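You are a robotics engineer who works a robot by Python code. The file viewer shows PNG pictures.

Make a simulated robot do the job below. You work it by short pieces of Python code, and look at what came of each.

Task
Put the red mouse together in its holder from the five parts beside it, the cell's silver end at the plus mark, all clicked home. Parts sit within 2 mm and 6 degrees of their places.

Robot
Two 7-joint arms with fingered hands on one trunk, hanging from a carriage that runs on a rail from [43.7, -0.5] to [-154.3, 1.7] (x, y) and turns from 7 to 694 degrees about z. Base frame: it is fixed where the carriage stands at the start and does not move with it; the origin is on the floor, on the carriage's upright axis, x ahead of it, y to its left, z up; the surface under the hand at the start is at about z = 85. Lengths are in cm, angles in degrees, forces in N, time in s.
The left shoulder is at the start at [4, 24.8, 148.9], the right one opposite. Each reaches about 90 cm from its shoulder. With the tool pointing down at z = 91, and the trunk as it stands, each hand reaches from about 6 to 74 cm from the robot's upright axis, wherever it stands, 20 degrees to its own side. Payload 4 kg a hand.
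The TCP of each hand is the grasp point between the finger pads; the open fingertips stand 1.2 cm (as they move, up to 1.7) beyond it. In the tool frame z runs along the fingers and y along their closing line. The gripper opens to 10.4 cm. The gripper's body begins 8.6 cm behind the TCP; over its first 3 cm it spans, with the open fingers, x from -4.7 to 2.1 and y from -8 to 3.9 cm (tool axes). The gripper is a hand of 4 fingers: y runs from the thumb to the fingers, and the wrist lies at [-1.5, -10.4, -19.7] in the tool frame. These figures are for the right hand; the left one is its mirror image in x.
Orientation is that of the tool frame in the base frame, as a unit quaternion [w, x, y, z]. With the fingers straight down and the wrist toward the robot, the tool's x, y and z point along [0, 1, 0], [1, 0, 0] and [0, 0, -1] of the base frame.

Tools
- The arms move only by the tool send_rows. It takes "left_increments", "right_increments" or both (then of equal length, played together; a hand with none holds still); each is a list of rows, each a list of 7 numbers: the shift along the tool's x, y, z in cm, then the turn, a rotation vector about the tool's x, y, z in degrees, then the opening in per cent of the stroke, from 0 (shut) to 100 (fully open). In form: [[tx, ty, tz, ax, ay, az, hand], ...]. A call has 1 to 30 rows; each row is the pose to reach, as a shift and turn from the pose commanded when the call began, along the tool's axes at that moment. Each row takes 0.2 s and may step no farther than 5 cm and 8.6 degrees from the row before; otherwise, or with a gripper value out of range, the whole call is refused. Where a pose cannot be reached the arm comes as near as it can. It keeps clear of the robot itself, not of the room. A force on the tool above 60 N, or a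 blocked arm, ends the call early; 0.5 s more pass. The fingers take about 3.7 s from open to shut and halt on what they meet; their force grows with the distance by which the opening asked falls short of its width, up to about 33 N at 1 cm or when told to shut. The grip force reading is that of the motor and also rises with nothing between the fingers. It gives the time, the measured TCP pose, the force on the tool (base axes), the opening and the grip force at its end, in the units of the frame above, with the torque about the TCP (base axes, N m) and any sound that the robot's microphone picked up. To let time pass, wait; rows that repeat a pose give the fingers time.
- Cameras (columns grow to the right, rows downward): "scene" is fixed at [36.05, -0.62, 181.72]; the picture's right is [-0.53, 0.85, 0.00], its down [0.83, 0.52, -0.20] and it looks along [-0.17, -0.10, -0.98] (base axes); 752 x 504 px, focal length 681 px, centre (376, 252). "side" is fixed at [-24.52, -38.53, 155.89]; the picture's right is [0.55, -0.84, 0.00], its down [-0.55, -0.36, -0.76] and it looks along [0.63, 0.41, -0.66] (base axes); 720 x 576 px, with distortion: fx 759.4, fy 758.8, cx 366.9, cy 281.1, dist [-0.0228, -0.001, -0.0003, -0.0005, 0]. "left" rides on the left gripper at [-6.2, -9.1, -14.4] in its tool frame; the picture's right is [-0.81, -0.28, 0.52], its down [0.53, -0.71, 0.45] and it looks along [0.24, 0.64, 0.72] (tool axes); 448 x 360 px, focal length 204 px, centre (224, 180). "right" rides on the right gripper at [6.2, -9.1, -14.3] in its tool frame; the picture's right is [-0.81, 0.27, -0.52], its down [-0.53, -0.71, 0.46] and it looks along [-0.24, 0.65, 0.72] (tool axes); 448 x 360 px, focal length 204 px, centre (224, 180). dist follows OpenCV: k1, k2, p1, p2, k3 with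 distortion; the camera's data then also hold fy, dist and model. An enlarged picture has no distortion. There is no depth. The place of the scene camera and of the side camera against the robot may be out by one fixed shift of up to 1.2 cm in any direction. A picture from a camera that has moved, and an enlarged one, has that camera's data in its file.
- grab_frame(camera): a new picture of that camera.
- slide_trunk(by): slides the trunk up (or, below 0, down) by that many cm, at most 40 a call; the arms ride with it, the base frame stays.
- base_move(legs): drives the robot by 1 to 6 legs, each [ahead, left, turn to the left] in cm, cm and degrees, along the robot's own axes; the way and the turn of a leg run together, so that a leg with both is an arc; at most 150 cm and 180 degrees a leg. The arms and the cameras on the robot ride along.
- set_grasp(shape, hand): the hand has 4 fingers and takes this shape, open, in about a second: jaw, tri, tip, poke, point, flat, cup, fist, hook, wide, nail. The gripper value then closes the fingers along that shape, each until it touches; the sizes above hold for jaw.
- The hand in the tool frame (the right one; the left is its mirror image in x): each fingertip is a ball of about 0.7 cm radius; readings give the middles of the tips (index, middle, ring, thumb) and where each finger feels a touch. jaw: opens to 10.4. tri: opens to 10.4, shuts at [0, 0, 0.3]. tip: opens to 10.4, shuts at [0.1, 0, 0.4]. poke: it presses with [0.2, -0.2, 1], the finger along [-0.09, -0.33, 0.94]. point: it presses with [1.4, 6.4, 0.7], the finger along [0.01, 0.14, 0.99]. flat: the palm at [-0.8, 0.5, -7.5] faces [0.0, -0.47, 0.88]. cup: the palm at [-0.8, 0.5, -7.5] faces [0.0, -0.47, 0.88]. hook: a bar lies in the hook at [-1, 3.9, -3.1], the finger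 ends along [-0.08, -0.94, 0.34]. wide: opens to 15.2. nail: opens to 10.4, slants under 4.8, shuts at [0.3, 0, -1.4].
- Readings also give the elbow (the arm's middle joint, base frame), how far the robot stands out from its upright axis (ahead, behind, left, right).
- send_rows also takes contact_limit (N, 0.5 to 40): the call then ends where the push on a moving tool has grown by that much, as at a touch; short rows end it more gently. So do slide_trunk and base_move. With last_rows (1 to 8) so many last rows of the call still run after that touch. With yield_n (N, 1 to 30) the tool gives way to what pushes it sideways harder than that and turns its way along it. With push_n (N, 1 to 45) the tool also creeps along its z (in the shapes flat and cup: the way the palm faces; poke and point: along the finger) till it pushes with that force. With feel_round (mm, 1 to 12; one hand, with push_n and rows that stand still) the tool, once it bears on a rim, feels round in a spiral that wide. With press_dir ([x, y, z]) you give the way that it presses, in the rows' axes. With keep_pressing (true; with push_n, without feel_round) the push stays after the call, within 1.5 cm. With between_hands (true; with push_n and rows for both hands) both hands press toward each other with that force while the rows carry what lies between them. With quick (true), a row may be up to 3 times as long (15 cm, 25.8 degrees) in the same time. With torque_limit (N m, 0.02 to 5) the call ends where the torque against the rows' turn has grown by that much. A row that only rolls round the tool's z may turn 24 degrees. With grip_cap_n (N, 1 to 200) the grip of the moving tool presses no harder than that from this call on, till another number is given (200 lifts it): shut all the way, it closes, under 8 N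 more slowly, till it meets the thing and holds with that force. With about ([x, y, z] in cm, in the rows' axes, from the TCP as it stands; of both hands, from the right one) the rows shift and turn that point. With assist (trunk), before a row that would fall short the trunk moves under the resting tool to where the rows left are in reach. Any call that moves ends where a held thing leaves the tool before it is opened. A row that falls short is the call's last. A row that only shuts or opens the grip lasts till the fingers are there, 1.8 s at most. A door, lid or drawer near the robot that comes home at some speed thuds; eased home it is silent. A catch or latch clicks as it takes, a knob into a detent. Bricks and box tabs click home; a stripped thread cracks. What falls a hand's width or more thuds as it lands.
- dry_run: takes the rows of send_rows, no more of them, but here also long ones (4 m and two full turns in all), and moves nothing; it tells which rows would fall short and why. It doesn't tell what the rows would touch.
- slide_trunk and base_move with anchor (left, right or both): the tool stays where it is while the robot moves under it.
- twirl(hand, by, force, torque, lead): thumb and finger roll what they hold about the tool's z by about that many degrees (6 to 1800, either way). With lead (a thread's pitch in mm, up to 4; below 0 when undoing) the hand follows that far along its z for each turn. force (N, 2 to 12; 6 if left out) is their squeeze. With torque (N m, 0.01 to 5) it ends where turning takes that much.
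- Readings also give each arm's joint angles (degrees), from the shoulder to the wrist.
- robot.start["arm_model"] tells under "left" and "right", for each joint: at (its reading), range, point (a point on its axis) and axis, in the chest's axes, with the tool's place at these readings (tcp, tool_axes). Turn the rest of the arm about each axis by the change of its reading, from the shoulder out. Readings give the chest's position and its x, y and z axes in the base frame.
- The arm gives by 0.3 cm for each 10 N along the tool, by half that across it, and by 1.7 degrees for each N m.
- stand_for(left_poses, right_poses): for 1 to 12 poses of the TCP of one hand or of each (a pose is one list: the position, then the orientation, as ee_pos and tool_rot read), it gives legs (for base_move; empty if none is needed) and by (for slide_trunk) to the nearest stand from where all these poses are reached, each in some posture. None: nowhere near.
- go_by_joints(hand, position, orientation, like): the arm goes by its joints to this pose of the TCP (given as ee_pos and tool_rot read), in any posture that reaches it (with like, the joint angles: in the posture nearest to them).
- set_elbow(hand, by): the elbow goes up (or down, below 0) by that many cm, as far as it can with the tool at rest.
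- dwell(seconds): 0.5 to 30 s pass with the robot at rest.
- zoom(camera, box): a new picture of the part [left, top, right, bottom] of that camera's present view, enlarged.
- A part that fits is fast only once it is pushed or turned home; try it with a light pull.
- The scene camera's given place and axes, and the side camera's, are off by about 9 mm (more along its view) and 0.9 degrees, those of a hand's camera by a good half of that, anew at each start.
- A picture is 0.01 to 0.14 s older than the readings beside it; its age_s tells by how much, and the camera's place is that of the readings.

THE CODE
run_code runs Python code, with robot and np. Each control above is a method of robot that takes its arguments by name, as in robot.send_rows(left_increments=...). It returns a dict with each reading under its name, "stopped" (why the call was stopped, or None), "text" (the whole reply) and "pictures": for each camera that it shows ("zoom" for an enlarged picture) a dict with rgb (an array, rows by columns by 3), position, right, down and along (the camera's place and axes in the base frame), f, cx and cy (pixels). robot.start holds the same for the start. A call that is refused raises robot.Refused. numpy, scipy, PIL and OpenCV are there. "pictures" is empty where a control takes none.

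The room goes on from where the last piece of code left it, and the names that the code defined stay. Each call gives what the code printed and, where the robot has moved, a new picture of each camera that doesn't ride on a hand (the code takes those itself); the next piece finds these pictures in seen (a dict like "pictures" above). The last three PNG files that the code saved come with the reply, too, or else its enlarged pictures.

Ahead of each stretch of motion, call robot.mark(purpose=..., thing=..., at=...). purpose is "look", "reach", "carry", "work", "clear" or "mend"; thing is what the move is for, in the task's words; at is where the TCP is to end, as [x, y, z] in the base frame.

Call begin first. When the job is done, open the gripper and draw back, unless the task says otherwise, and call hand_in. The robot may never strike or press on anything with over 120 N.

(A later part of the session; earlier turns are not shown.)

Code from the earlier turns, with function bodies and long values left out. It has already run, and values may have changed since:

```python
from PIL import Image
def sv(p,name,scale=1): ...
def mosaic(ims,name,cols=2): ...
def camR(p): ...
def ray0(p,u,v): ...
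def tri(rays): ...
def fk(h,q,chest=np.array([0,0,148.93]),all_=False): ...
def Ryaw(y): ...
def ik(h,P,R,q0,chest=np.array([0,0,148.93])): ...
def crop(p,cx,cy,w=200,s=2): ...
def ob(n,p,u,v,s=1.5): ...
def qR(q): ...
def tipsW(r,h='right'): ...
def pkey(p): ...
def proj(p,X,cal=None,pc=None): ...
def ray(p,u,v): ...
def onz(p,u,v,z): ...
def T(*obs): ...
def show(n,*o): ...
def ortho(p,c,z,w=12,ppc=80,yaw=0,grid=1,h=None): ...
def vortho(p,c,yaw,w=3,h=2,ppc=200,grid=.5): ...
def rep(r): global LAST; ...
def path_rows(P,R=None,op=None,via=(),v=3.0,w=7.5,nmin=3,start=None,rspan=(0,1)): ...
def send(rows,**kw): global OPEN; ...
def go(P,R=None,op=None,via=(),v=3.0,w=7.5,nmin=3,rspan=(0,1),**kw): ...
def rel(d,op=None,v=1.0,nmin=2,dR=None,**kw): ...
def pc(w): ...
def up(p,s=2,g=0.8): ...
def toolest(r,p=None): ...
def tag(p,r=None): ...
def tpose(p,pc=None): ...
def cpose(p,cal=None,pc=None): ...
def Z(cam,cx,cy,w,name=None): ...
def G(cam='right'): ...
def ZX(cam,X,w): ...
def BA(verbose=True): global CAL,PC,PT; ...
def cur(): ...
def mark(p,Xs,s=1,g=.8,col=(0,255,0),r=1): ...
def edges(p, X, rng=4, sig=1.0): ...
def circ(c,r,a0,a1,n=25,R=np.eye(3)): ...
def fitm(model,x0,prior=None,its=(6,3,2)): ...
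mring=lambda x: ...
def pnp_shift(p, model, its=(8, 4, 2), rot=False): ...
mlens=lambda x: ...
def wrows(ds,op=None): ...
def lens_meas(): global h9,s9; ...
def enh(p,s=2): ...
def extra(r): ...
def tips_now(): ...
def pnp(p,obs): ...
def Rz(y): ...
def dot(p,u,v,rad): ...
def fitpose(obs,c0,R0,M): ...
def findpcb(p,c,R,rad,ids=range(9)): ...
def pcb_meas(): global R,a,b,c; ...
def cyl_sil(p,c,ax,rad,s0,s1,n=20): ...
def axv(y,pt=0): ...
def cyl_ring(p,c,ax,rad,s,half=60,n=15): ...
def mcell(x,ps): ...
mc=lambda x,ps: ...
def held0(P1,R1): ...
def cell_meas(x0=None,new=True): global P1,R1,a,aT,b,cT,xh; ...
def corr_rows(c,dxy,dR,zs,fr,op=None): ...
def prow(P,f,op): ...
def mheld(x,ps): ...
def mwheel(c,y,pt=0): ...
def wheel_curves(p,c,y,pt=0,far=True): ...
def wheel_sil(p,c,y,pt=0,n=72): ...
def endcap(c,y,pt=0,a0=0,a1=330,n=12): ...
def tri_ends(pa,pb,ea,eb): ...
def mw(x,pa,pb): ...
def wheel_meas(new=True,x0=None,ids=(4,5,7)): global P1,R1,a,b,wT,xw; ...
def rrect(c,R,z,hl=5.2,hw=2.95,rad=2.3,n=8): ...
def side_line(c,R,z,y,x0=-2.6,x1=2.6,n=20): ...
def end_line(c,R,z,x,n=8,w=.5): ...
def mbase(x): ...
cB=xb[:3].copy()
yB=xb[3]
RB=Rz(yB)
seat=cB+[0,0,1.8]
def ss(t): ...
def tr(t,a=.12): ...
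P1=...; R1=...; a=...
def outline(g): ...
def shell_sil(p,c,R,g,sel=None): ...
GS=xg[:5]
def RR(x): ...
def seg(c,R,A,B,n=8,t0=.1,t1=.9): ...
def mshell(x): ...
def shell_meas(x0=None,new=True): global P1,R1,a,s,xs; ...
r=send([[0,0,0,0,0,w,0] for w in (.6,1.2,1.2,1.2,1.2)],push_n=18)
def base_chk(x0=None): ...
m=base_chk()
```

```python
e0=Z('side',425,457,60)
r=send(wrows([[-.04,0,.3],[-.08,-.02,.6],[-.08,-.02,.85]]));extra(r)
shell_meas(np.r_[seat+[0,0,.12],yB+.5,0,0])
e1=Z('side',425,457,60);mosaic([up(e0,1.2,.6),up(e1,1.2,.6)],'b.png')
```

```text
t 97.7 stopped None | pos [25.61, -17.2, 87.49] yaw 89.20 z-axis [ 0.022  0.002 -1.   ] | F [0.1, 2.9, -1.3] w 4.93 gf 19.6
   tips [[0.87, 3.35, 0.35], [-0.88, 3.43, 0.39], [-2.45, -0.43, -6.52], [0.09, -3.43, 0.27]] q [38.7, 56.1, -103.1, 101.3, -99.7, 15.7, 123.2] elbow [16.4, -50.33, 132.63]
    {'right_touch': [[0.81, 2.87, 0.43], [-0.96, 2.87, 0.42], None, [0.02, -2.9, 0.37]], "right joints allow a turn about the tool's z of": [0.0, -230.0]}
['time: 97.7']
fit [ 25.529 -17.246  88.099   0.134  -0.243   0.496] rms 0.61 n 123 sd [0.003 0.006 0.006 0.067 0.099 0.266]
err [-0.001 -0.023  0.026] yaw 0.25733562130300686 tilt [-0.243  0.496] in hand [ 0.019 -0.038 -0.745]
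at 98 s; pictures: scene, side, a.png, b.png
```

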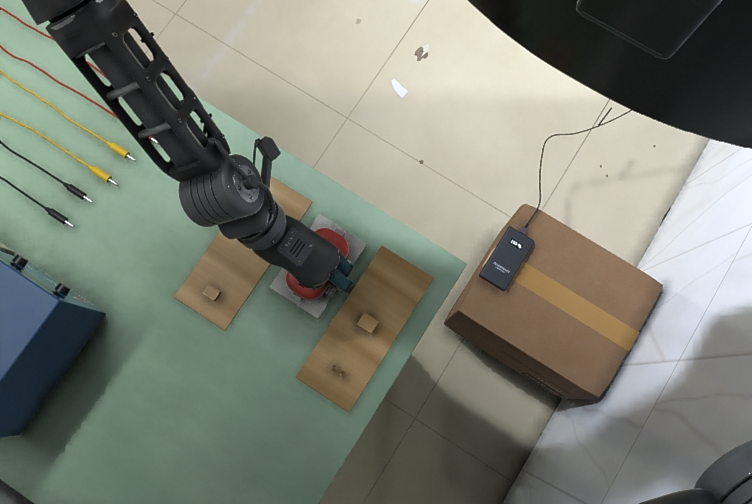

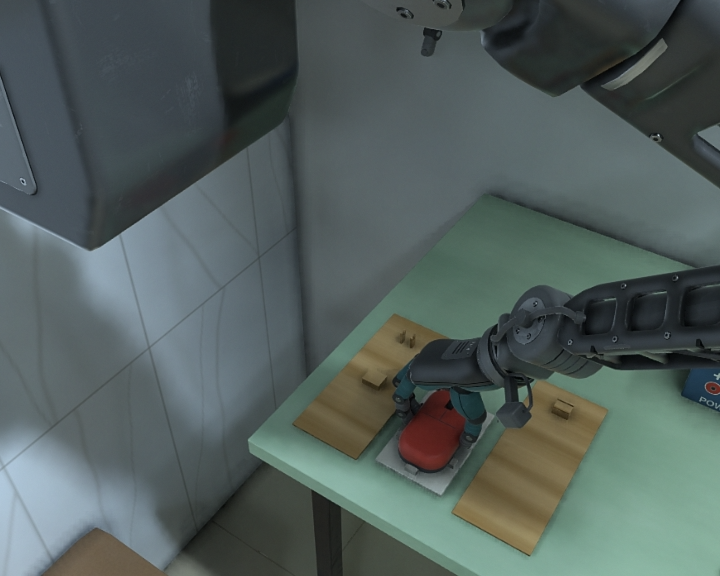

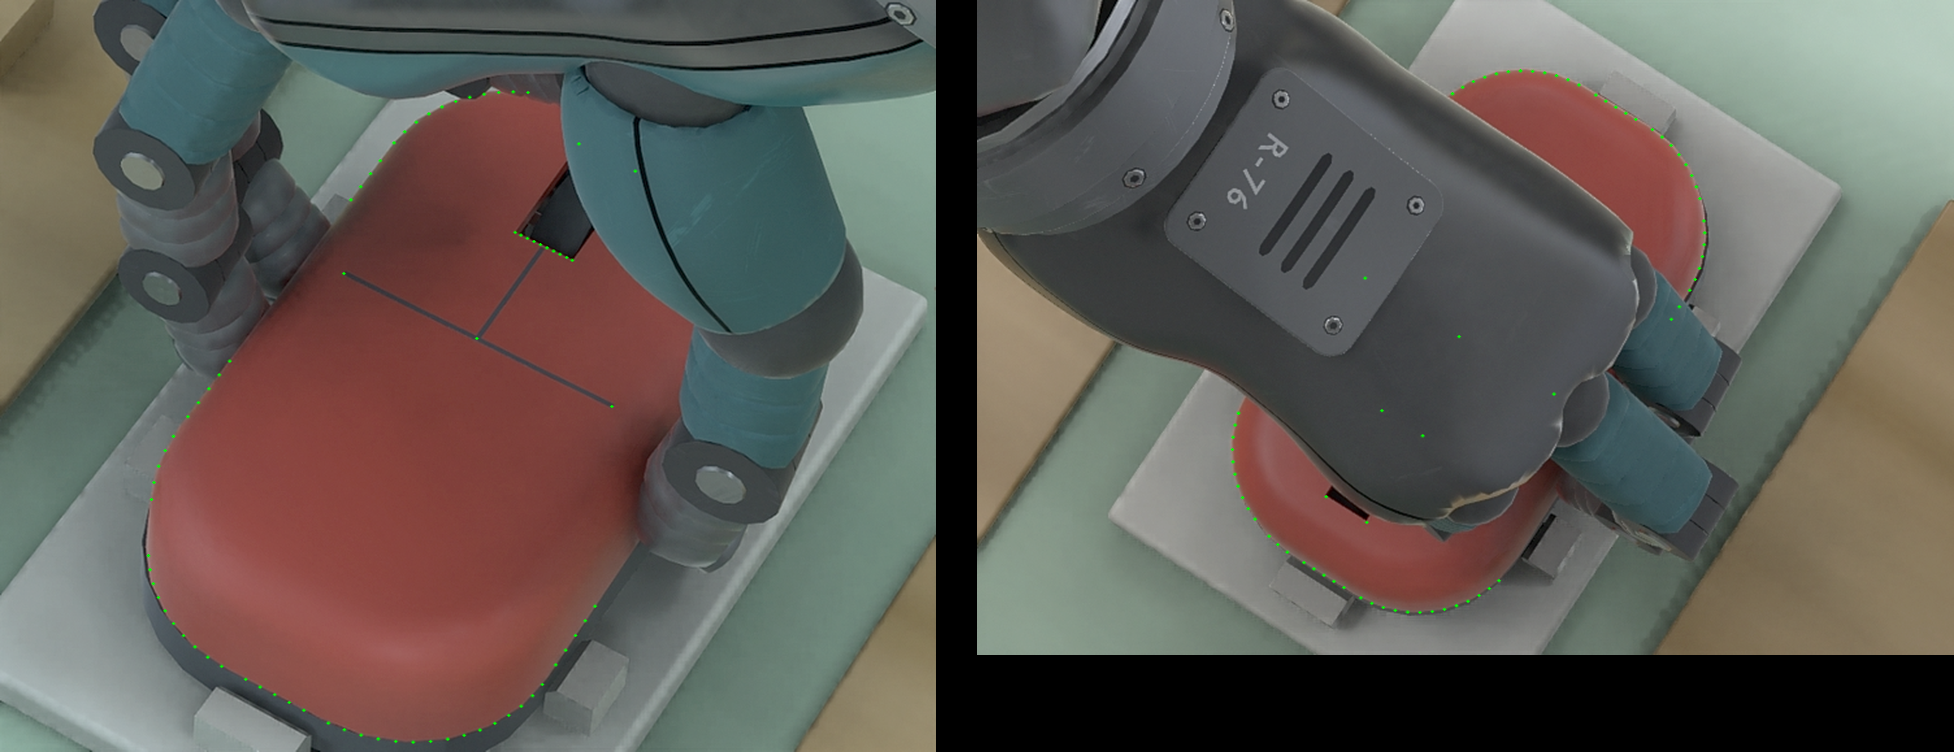

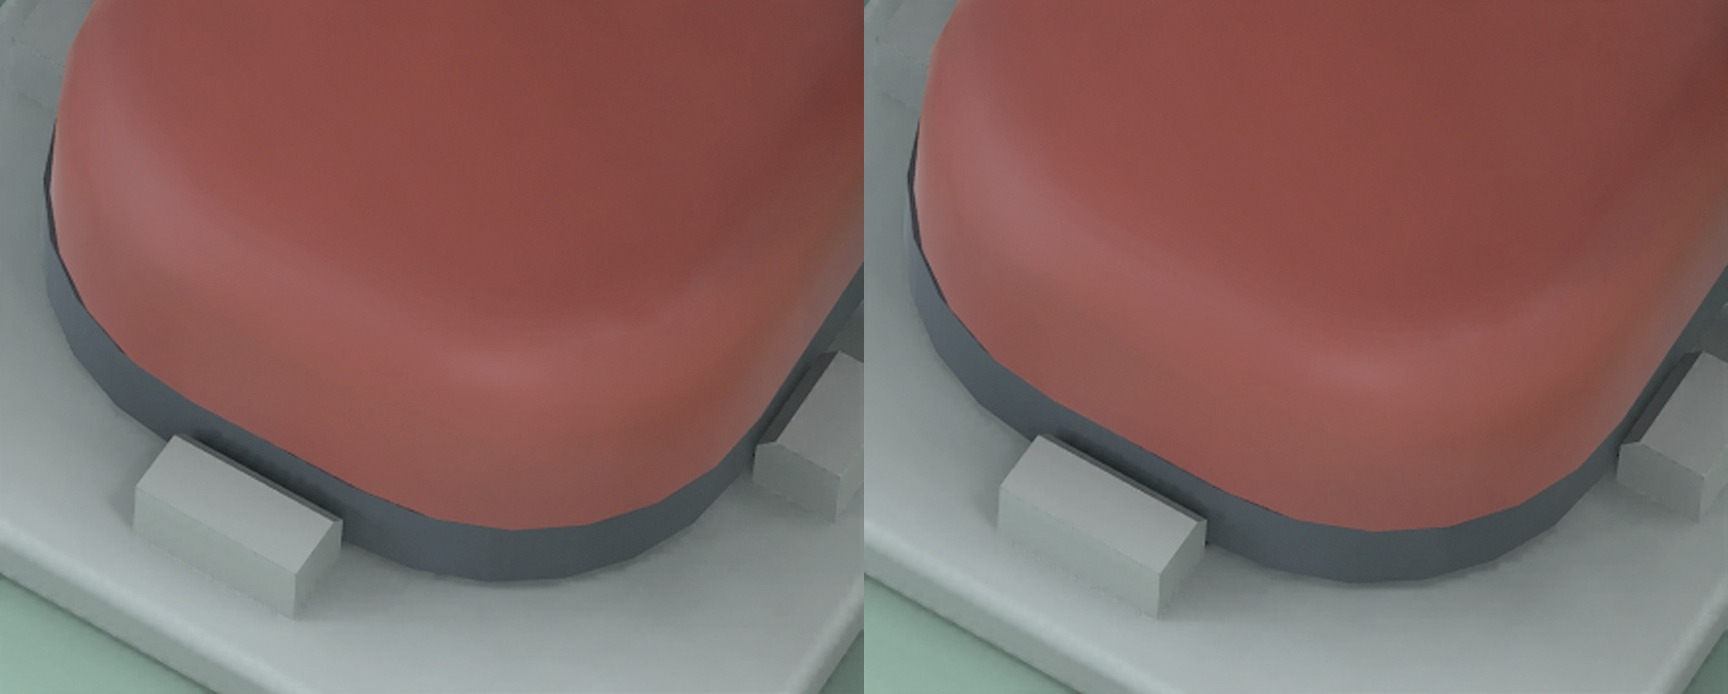

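```python
r=send(wrows([[0,.03,.12],[0,.04,.24]]),contact_limit=5);extra(r)
shell_meas(np.r_[seat+[0,0,.18],yB+.3,0,0])
e1=Z('side',425,457,60);mosaic([up(e0,1.2,.6),up(e1,1.2,.6)],'b.png')
```

```text
t 98.4 stopped None | pos [25.56, -17.24, 87.75] yaw 89.08 z-axis [ 0.022  0.002 -1.   ] | F [0.2, 0.0, 0.0] w 4.97 gf 20.1
   tips [[0.79, 3.31, 0.42], [-0.88, 3.43, 0.39], [-2.45, -0.43, -6.52], [0.09, -3.43, 0.27]] q [38.7, 56.4, -102.9, 102.0, -101.0, 16.0, 124.6] elbow [15.88, -50.08, 132.68]
    {'right_touch': [[0.74, 2.87, 0.35], [-0.9, 2.9, 0.34], None, [0.01, -2.98, 0.29]], "right joints allow a turn about the tool's z of": [0.0, -240.0]}
['time: 98.4']
fit [ 25.453 -17.243  88.428  -0.512  -1.111   0.222] rms 0.57 n 127 sd [0.003 0.006 0.005 0.059 0.087 0.233]
err [-0.078 -0.019  0.355] yaw -0.3884616345273423 tilt [-1.111  0.222] in hand [ 0.066 -0.038 -0.769]
at 98 s; pictures: scene, side, a.png, b.png
```

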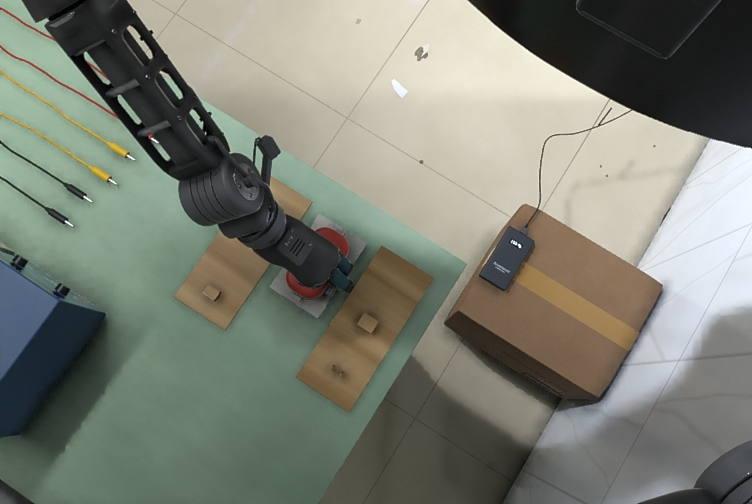

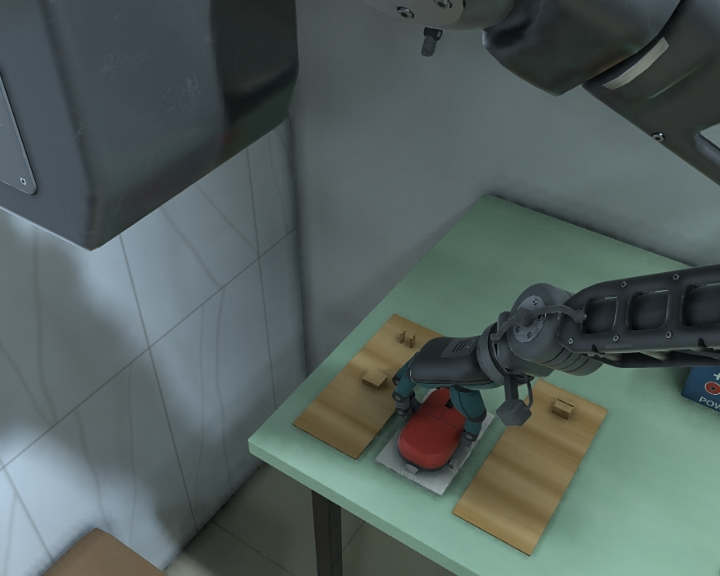

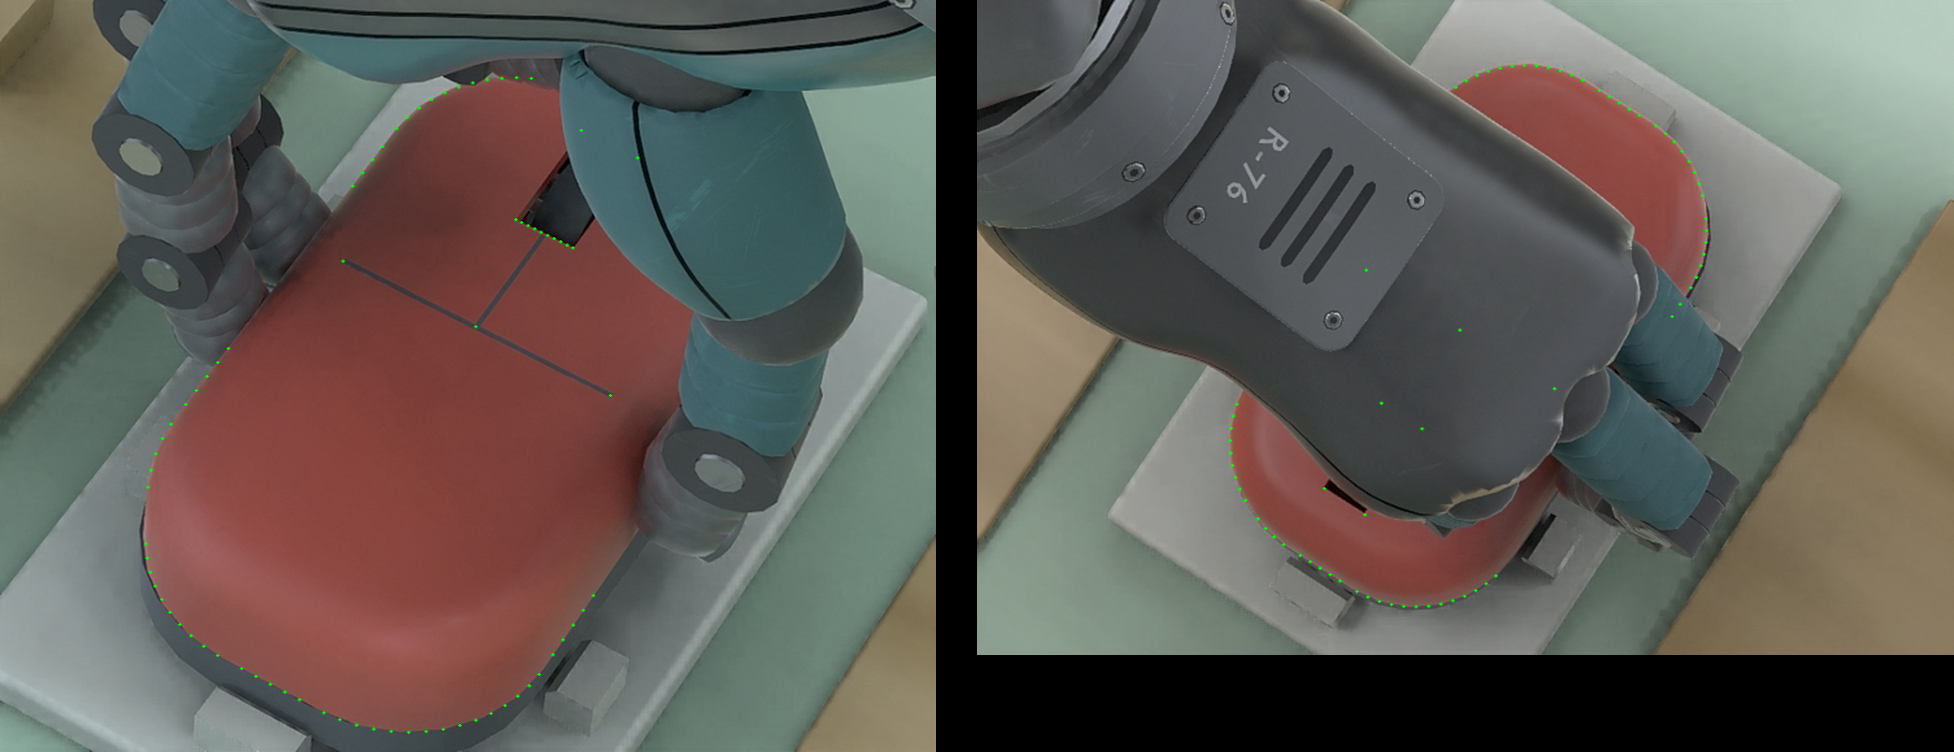

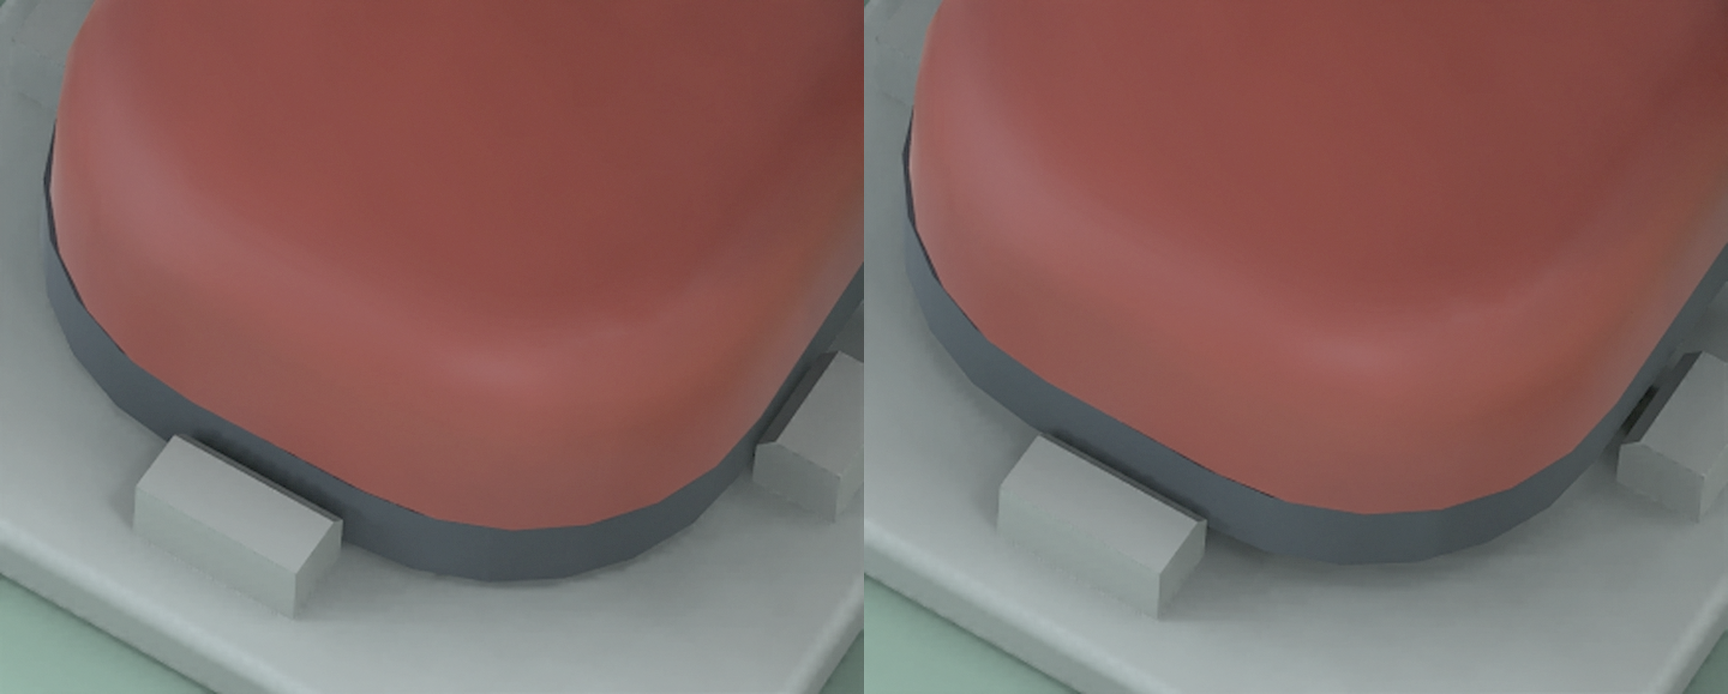

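```python
robot.mark(purpose='carry',thing='red mouse, back down in its holder',at=[25.55,-17.25,87.35])
r=send(corr_rows(xs[:3],[0.0,0.0],[0,.6,.8],[.1,.25,.4,.55],[.5,1,1,1]),contact_limit=4);extra(r)
shell_meas(np.r_[seat+[-.03,0,0.02],yB+.5,0,0])
```

```text
t 99.9 stopped stopped in row 4 (right hand): the force on the tool changed by as much as was asked; the commanded pose now lies on the row's line, as far along as the tool got | pos [25.44, -17.15, 87.41] yaw 89.66 z-axis [ 0.01   0.002 -1.   ] | F [-0.6, -0.1, 0.9] w 4.97 gf 20.4
   tips [[0.79, 3.31, 0.42], [-0.88, 3.43, 0.39], [-2.45, -0.43, -6.52], [0.09, -3.43, 0.27]] q [39.0, 55.7, -103.2, 100.7, -96.5, 16.5, 120.4] elbow [16.29, -49.93, 132.47]
    {'right_touch': [[0.78, 2.9, 0.39], [-0.93, 2.93, 0.38], None, [0.0, -2.95, 0.27]], "right joints allow a turn about the tool's z of": [0.0, -230.0], 'stopped in row 4 (right hand)': "the force on the tool changed by as much as was asked; the commanded pose now lies on the row's line, as far along as the tool got"}
['time: 99.9', "stopped in row 4 (right hand): the force on the tool changed by as much as was asked; the commanded pose now lies on the row's line, as far along as the tool got"]
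fit [ 25.501 -17.236  88.065   0.188  -0.01    0.297] rms 0.64 n 125 sd [0.004 0.007 0.006 0.069 0.098 0.266]
err [-0.029 -0.013 -0.009] yaw 0.3111634687501727 tilt [-0.01   0.297] in hand [ 0.032 -0.06  -0.755]
at 100 s; pictures: scene, side, a.png
```

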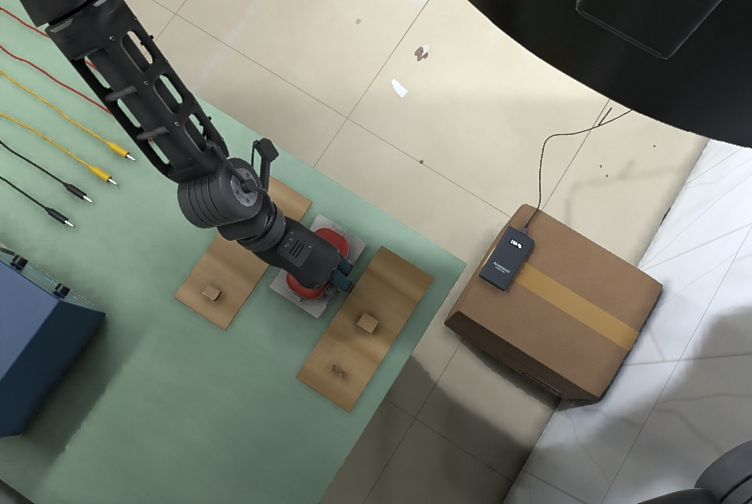

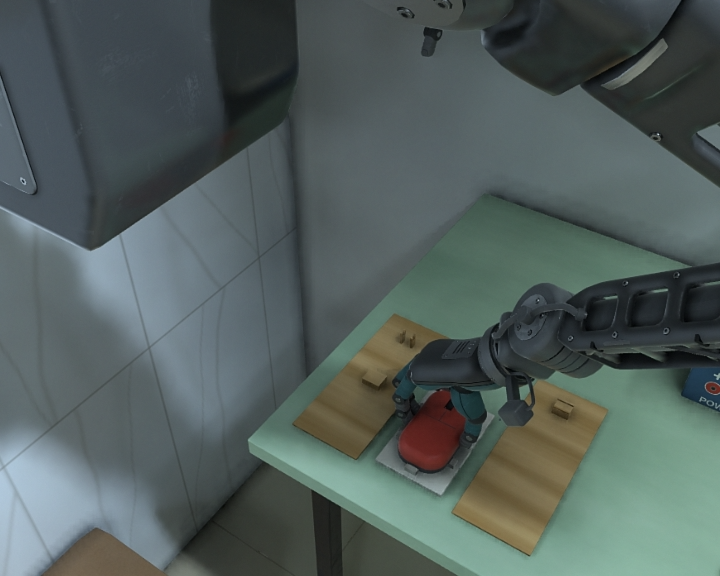

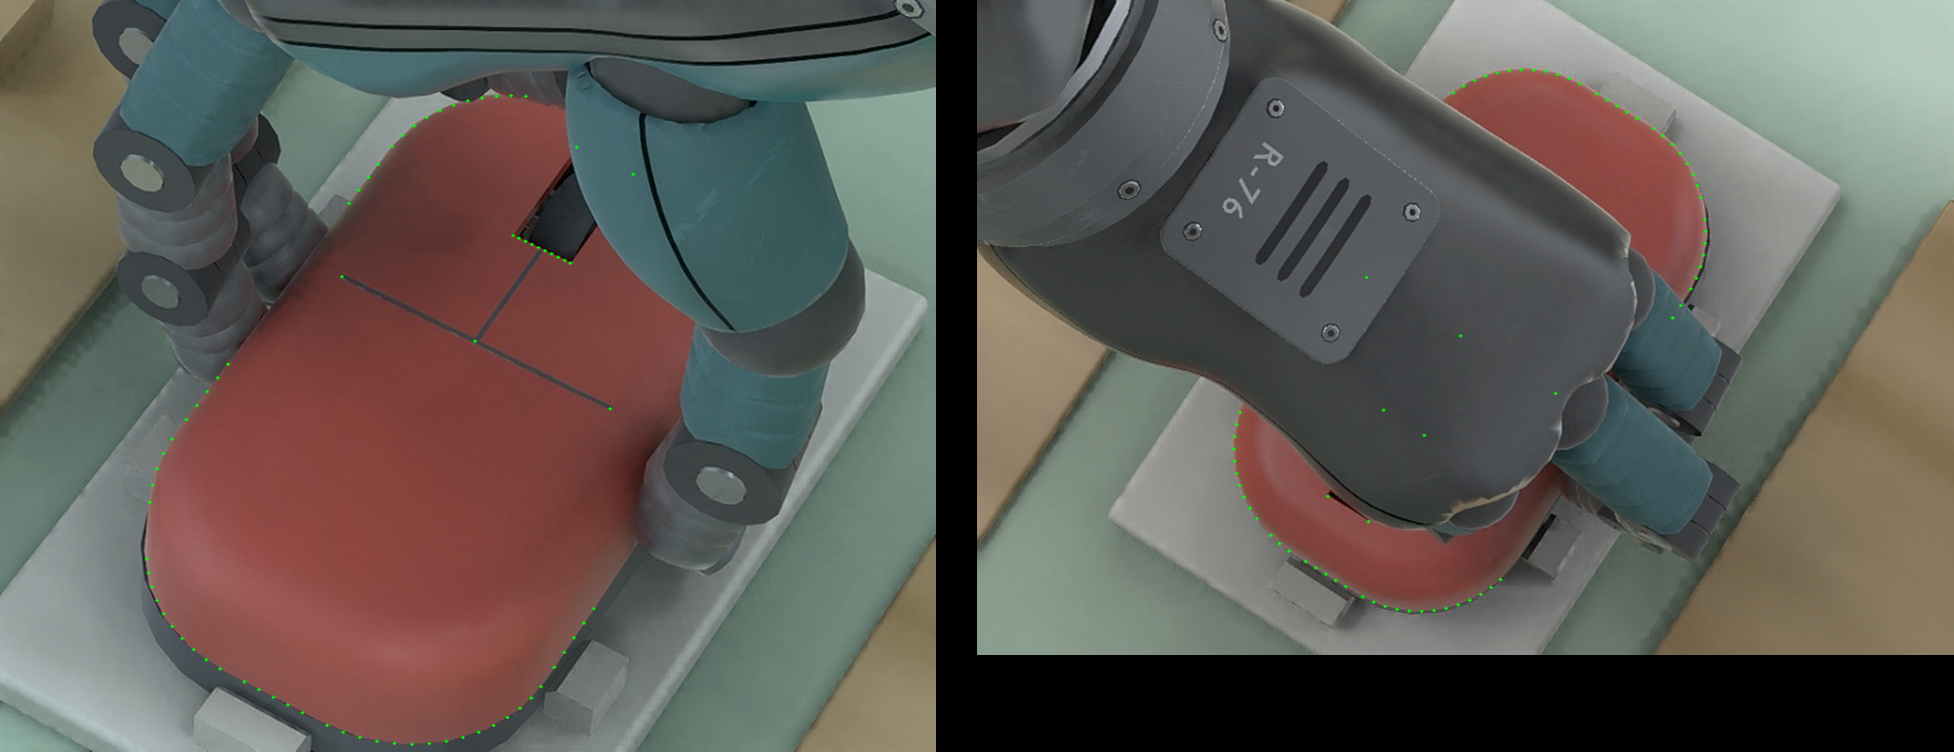

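```python
robot.mark(purpose='clear',thing='red mouse',at=[31,-27,104])
P0,R0=cur();OPEN=pc(7.0)
rows=[[0,0,0,0,0,0,pc(7.0)]]+path_rows([31,-27,104],None,100,via=[P0+[0,0,9],P0+[2,-3,15]],v=2.6)
print(robot.dry_run(right_increments=rows)['text'])
r=send(rows);extra(r)
a=ZX('side',seat-[0,0,1],125);s=ZX('scene',seat,140)
xf=fitm(lambda x:shell_sil(a,x[:3],RR(x),GS)+shell_sil(s,x[:3],RR(x),GS),xs,its=(4,2,2));print(xf[:3]-seat,xf[3:])
mosaic([up(a,1.3,.7),up(s,1.3,.7)],'a.png')
w1_=ZX('side',seat+[3.1,0,0],40);w2_=ZX('scene',seat+[3.1,0,0],44);mosaic([up(w1_,1,.5),up(w2_,1,.5)],'b.png')
```

```text
every row is in reach
right fingertips at the last pose, as now bent (base frame): [[30.3, -23.7, 103.6], [32.0, -23.6, 103.6], [33.5, -27.4, 110.6], [31.0, -30.4, 103.7]]
t 103.5 stopped None | pos [31.23, -27.22, 103.96] yaw 89.54 z-axis [ 0.01   0.004 -1.   ] | F [0.1, 0.2, 0.0] w 9.81 gf 0.1
   tips [[0.91, 5.74, 0.26], [-0.72, 5.96, 0.42], [-2.52, -0.69, -5.49], [0.01, -5.99, 0.12]] q [49.3, 81.0, -91.2, 118.0, -74.6, 37.1, 104.8] elbow [10.32, -56.35, 143.9]
    {"right joints allow a turn about the tool's z of": [20.0, -230.0]}
['time: 103.5']
fit [ 25.503 -17.241  88.061   0.182  -0.265   0.32 ] rms 0.63 n 214 sd [0.004 0.006 0.005 0.055 0.066 0.22 ]
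[-0.027 -0.017 -0.013] [ 0.182 -0.265  0.32 ]
at 104 s; pictures: scene, side, a.png, b.png
```

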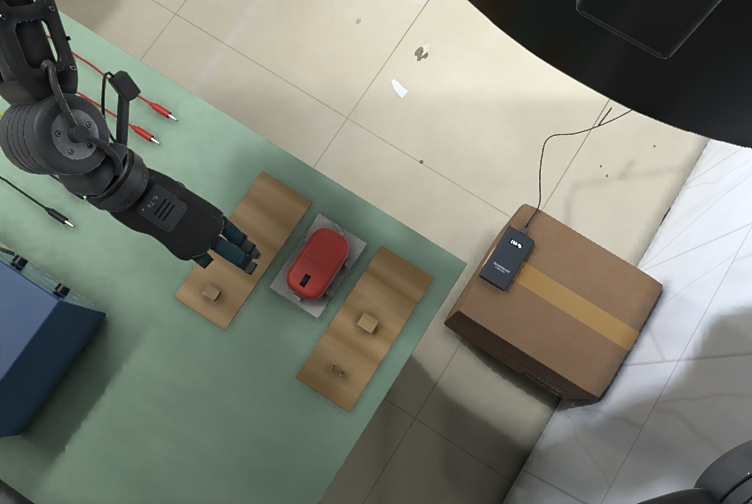

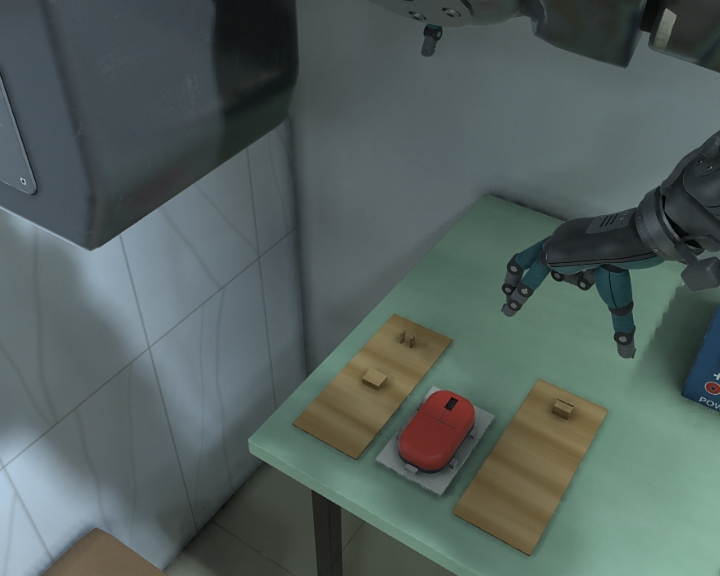

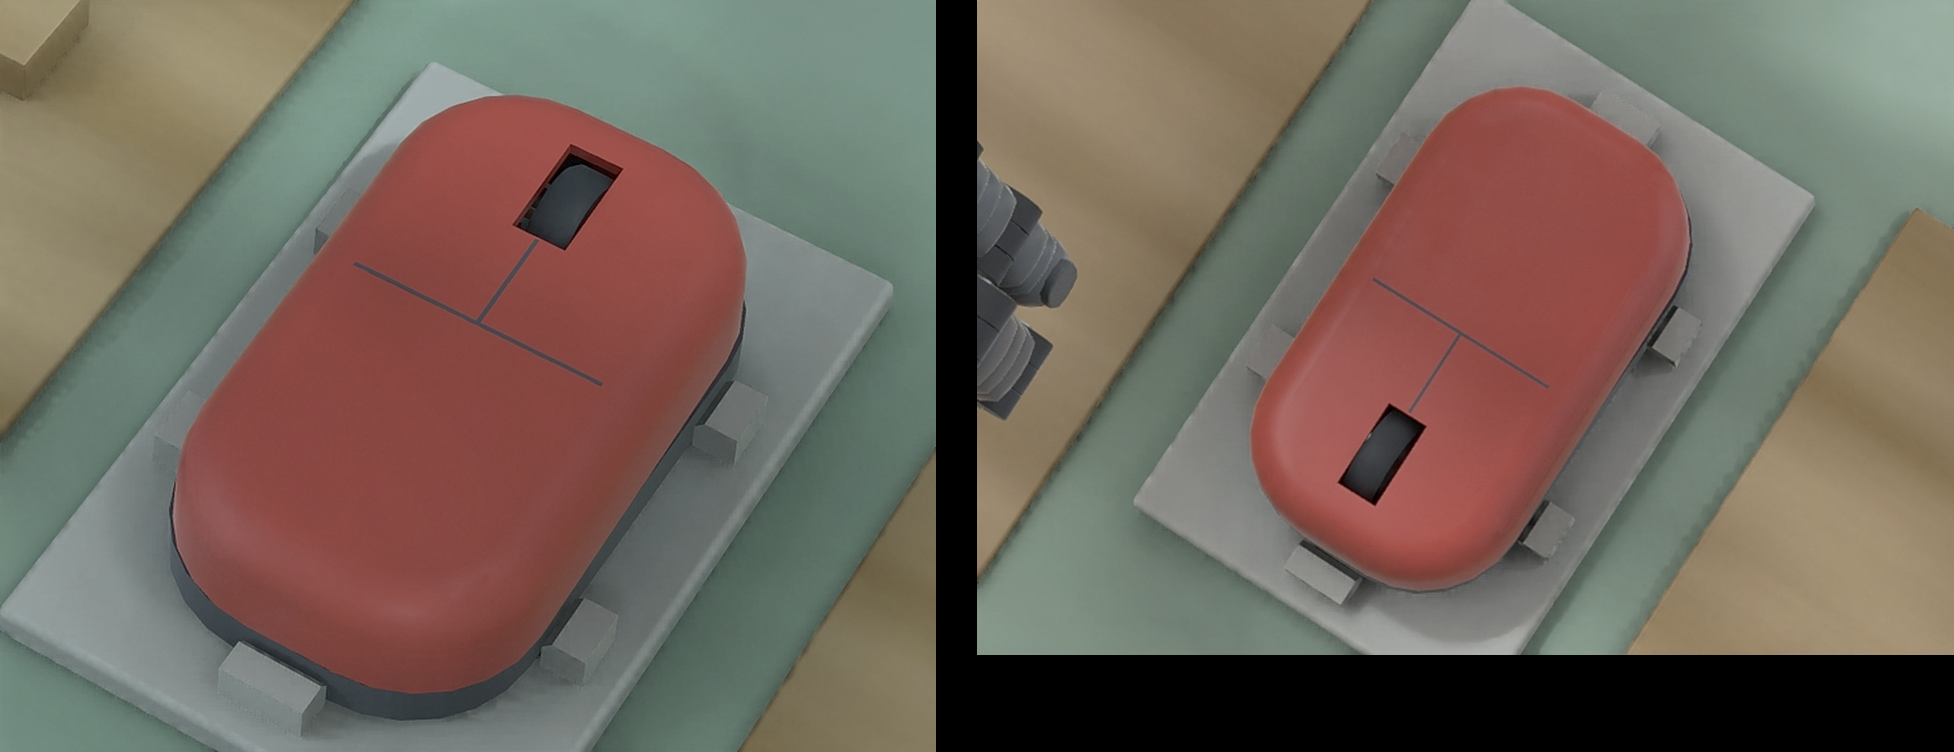

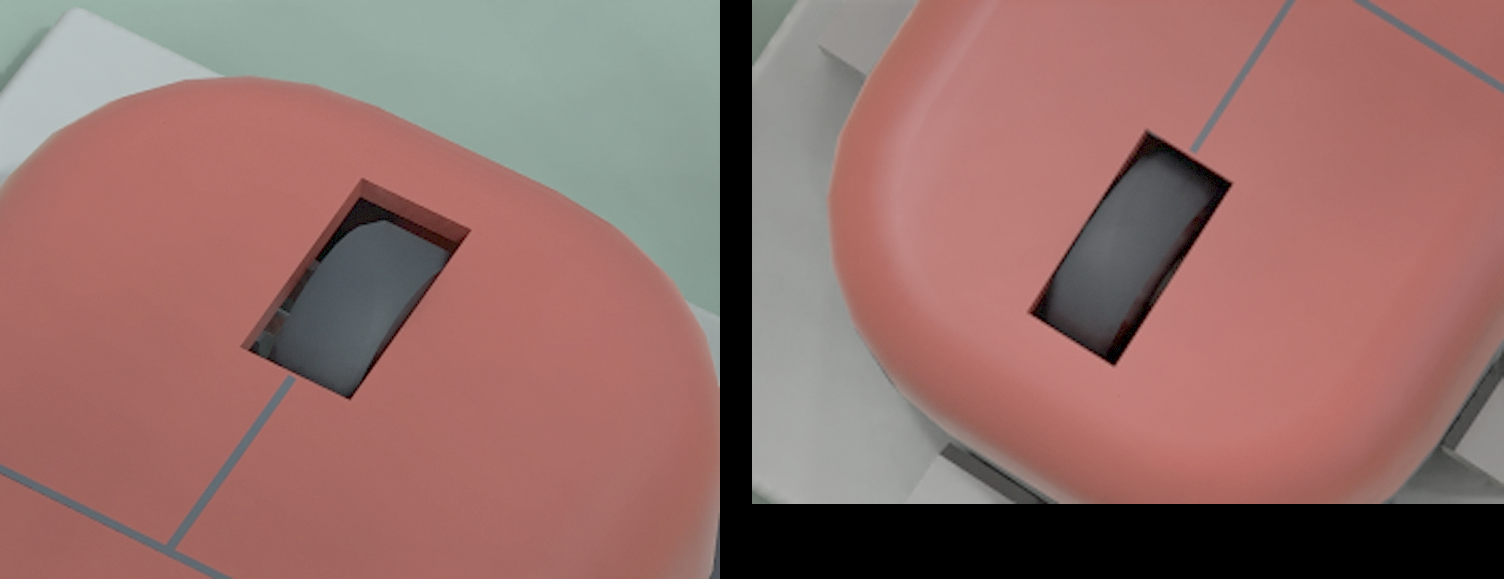

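Request:
hand_in()

```text
Handed in.
```

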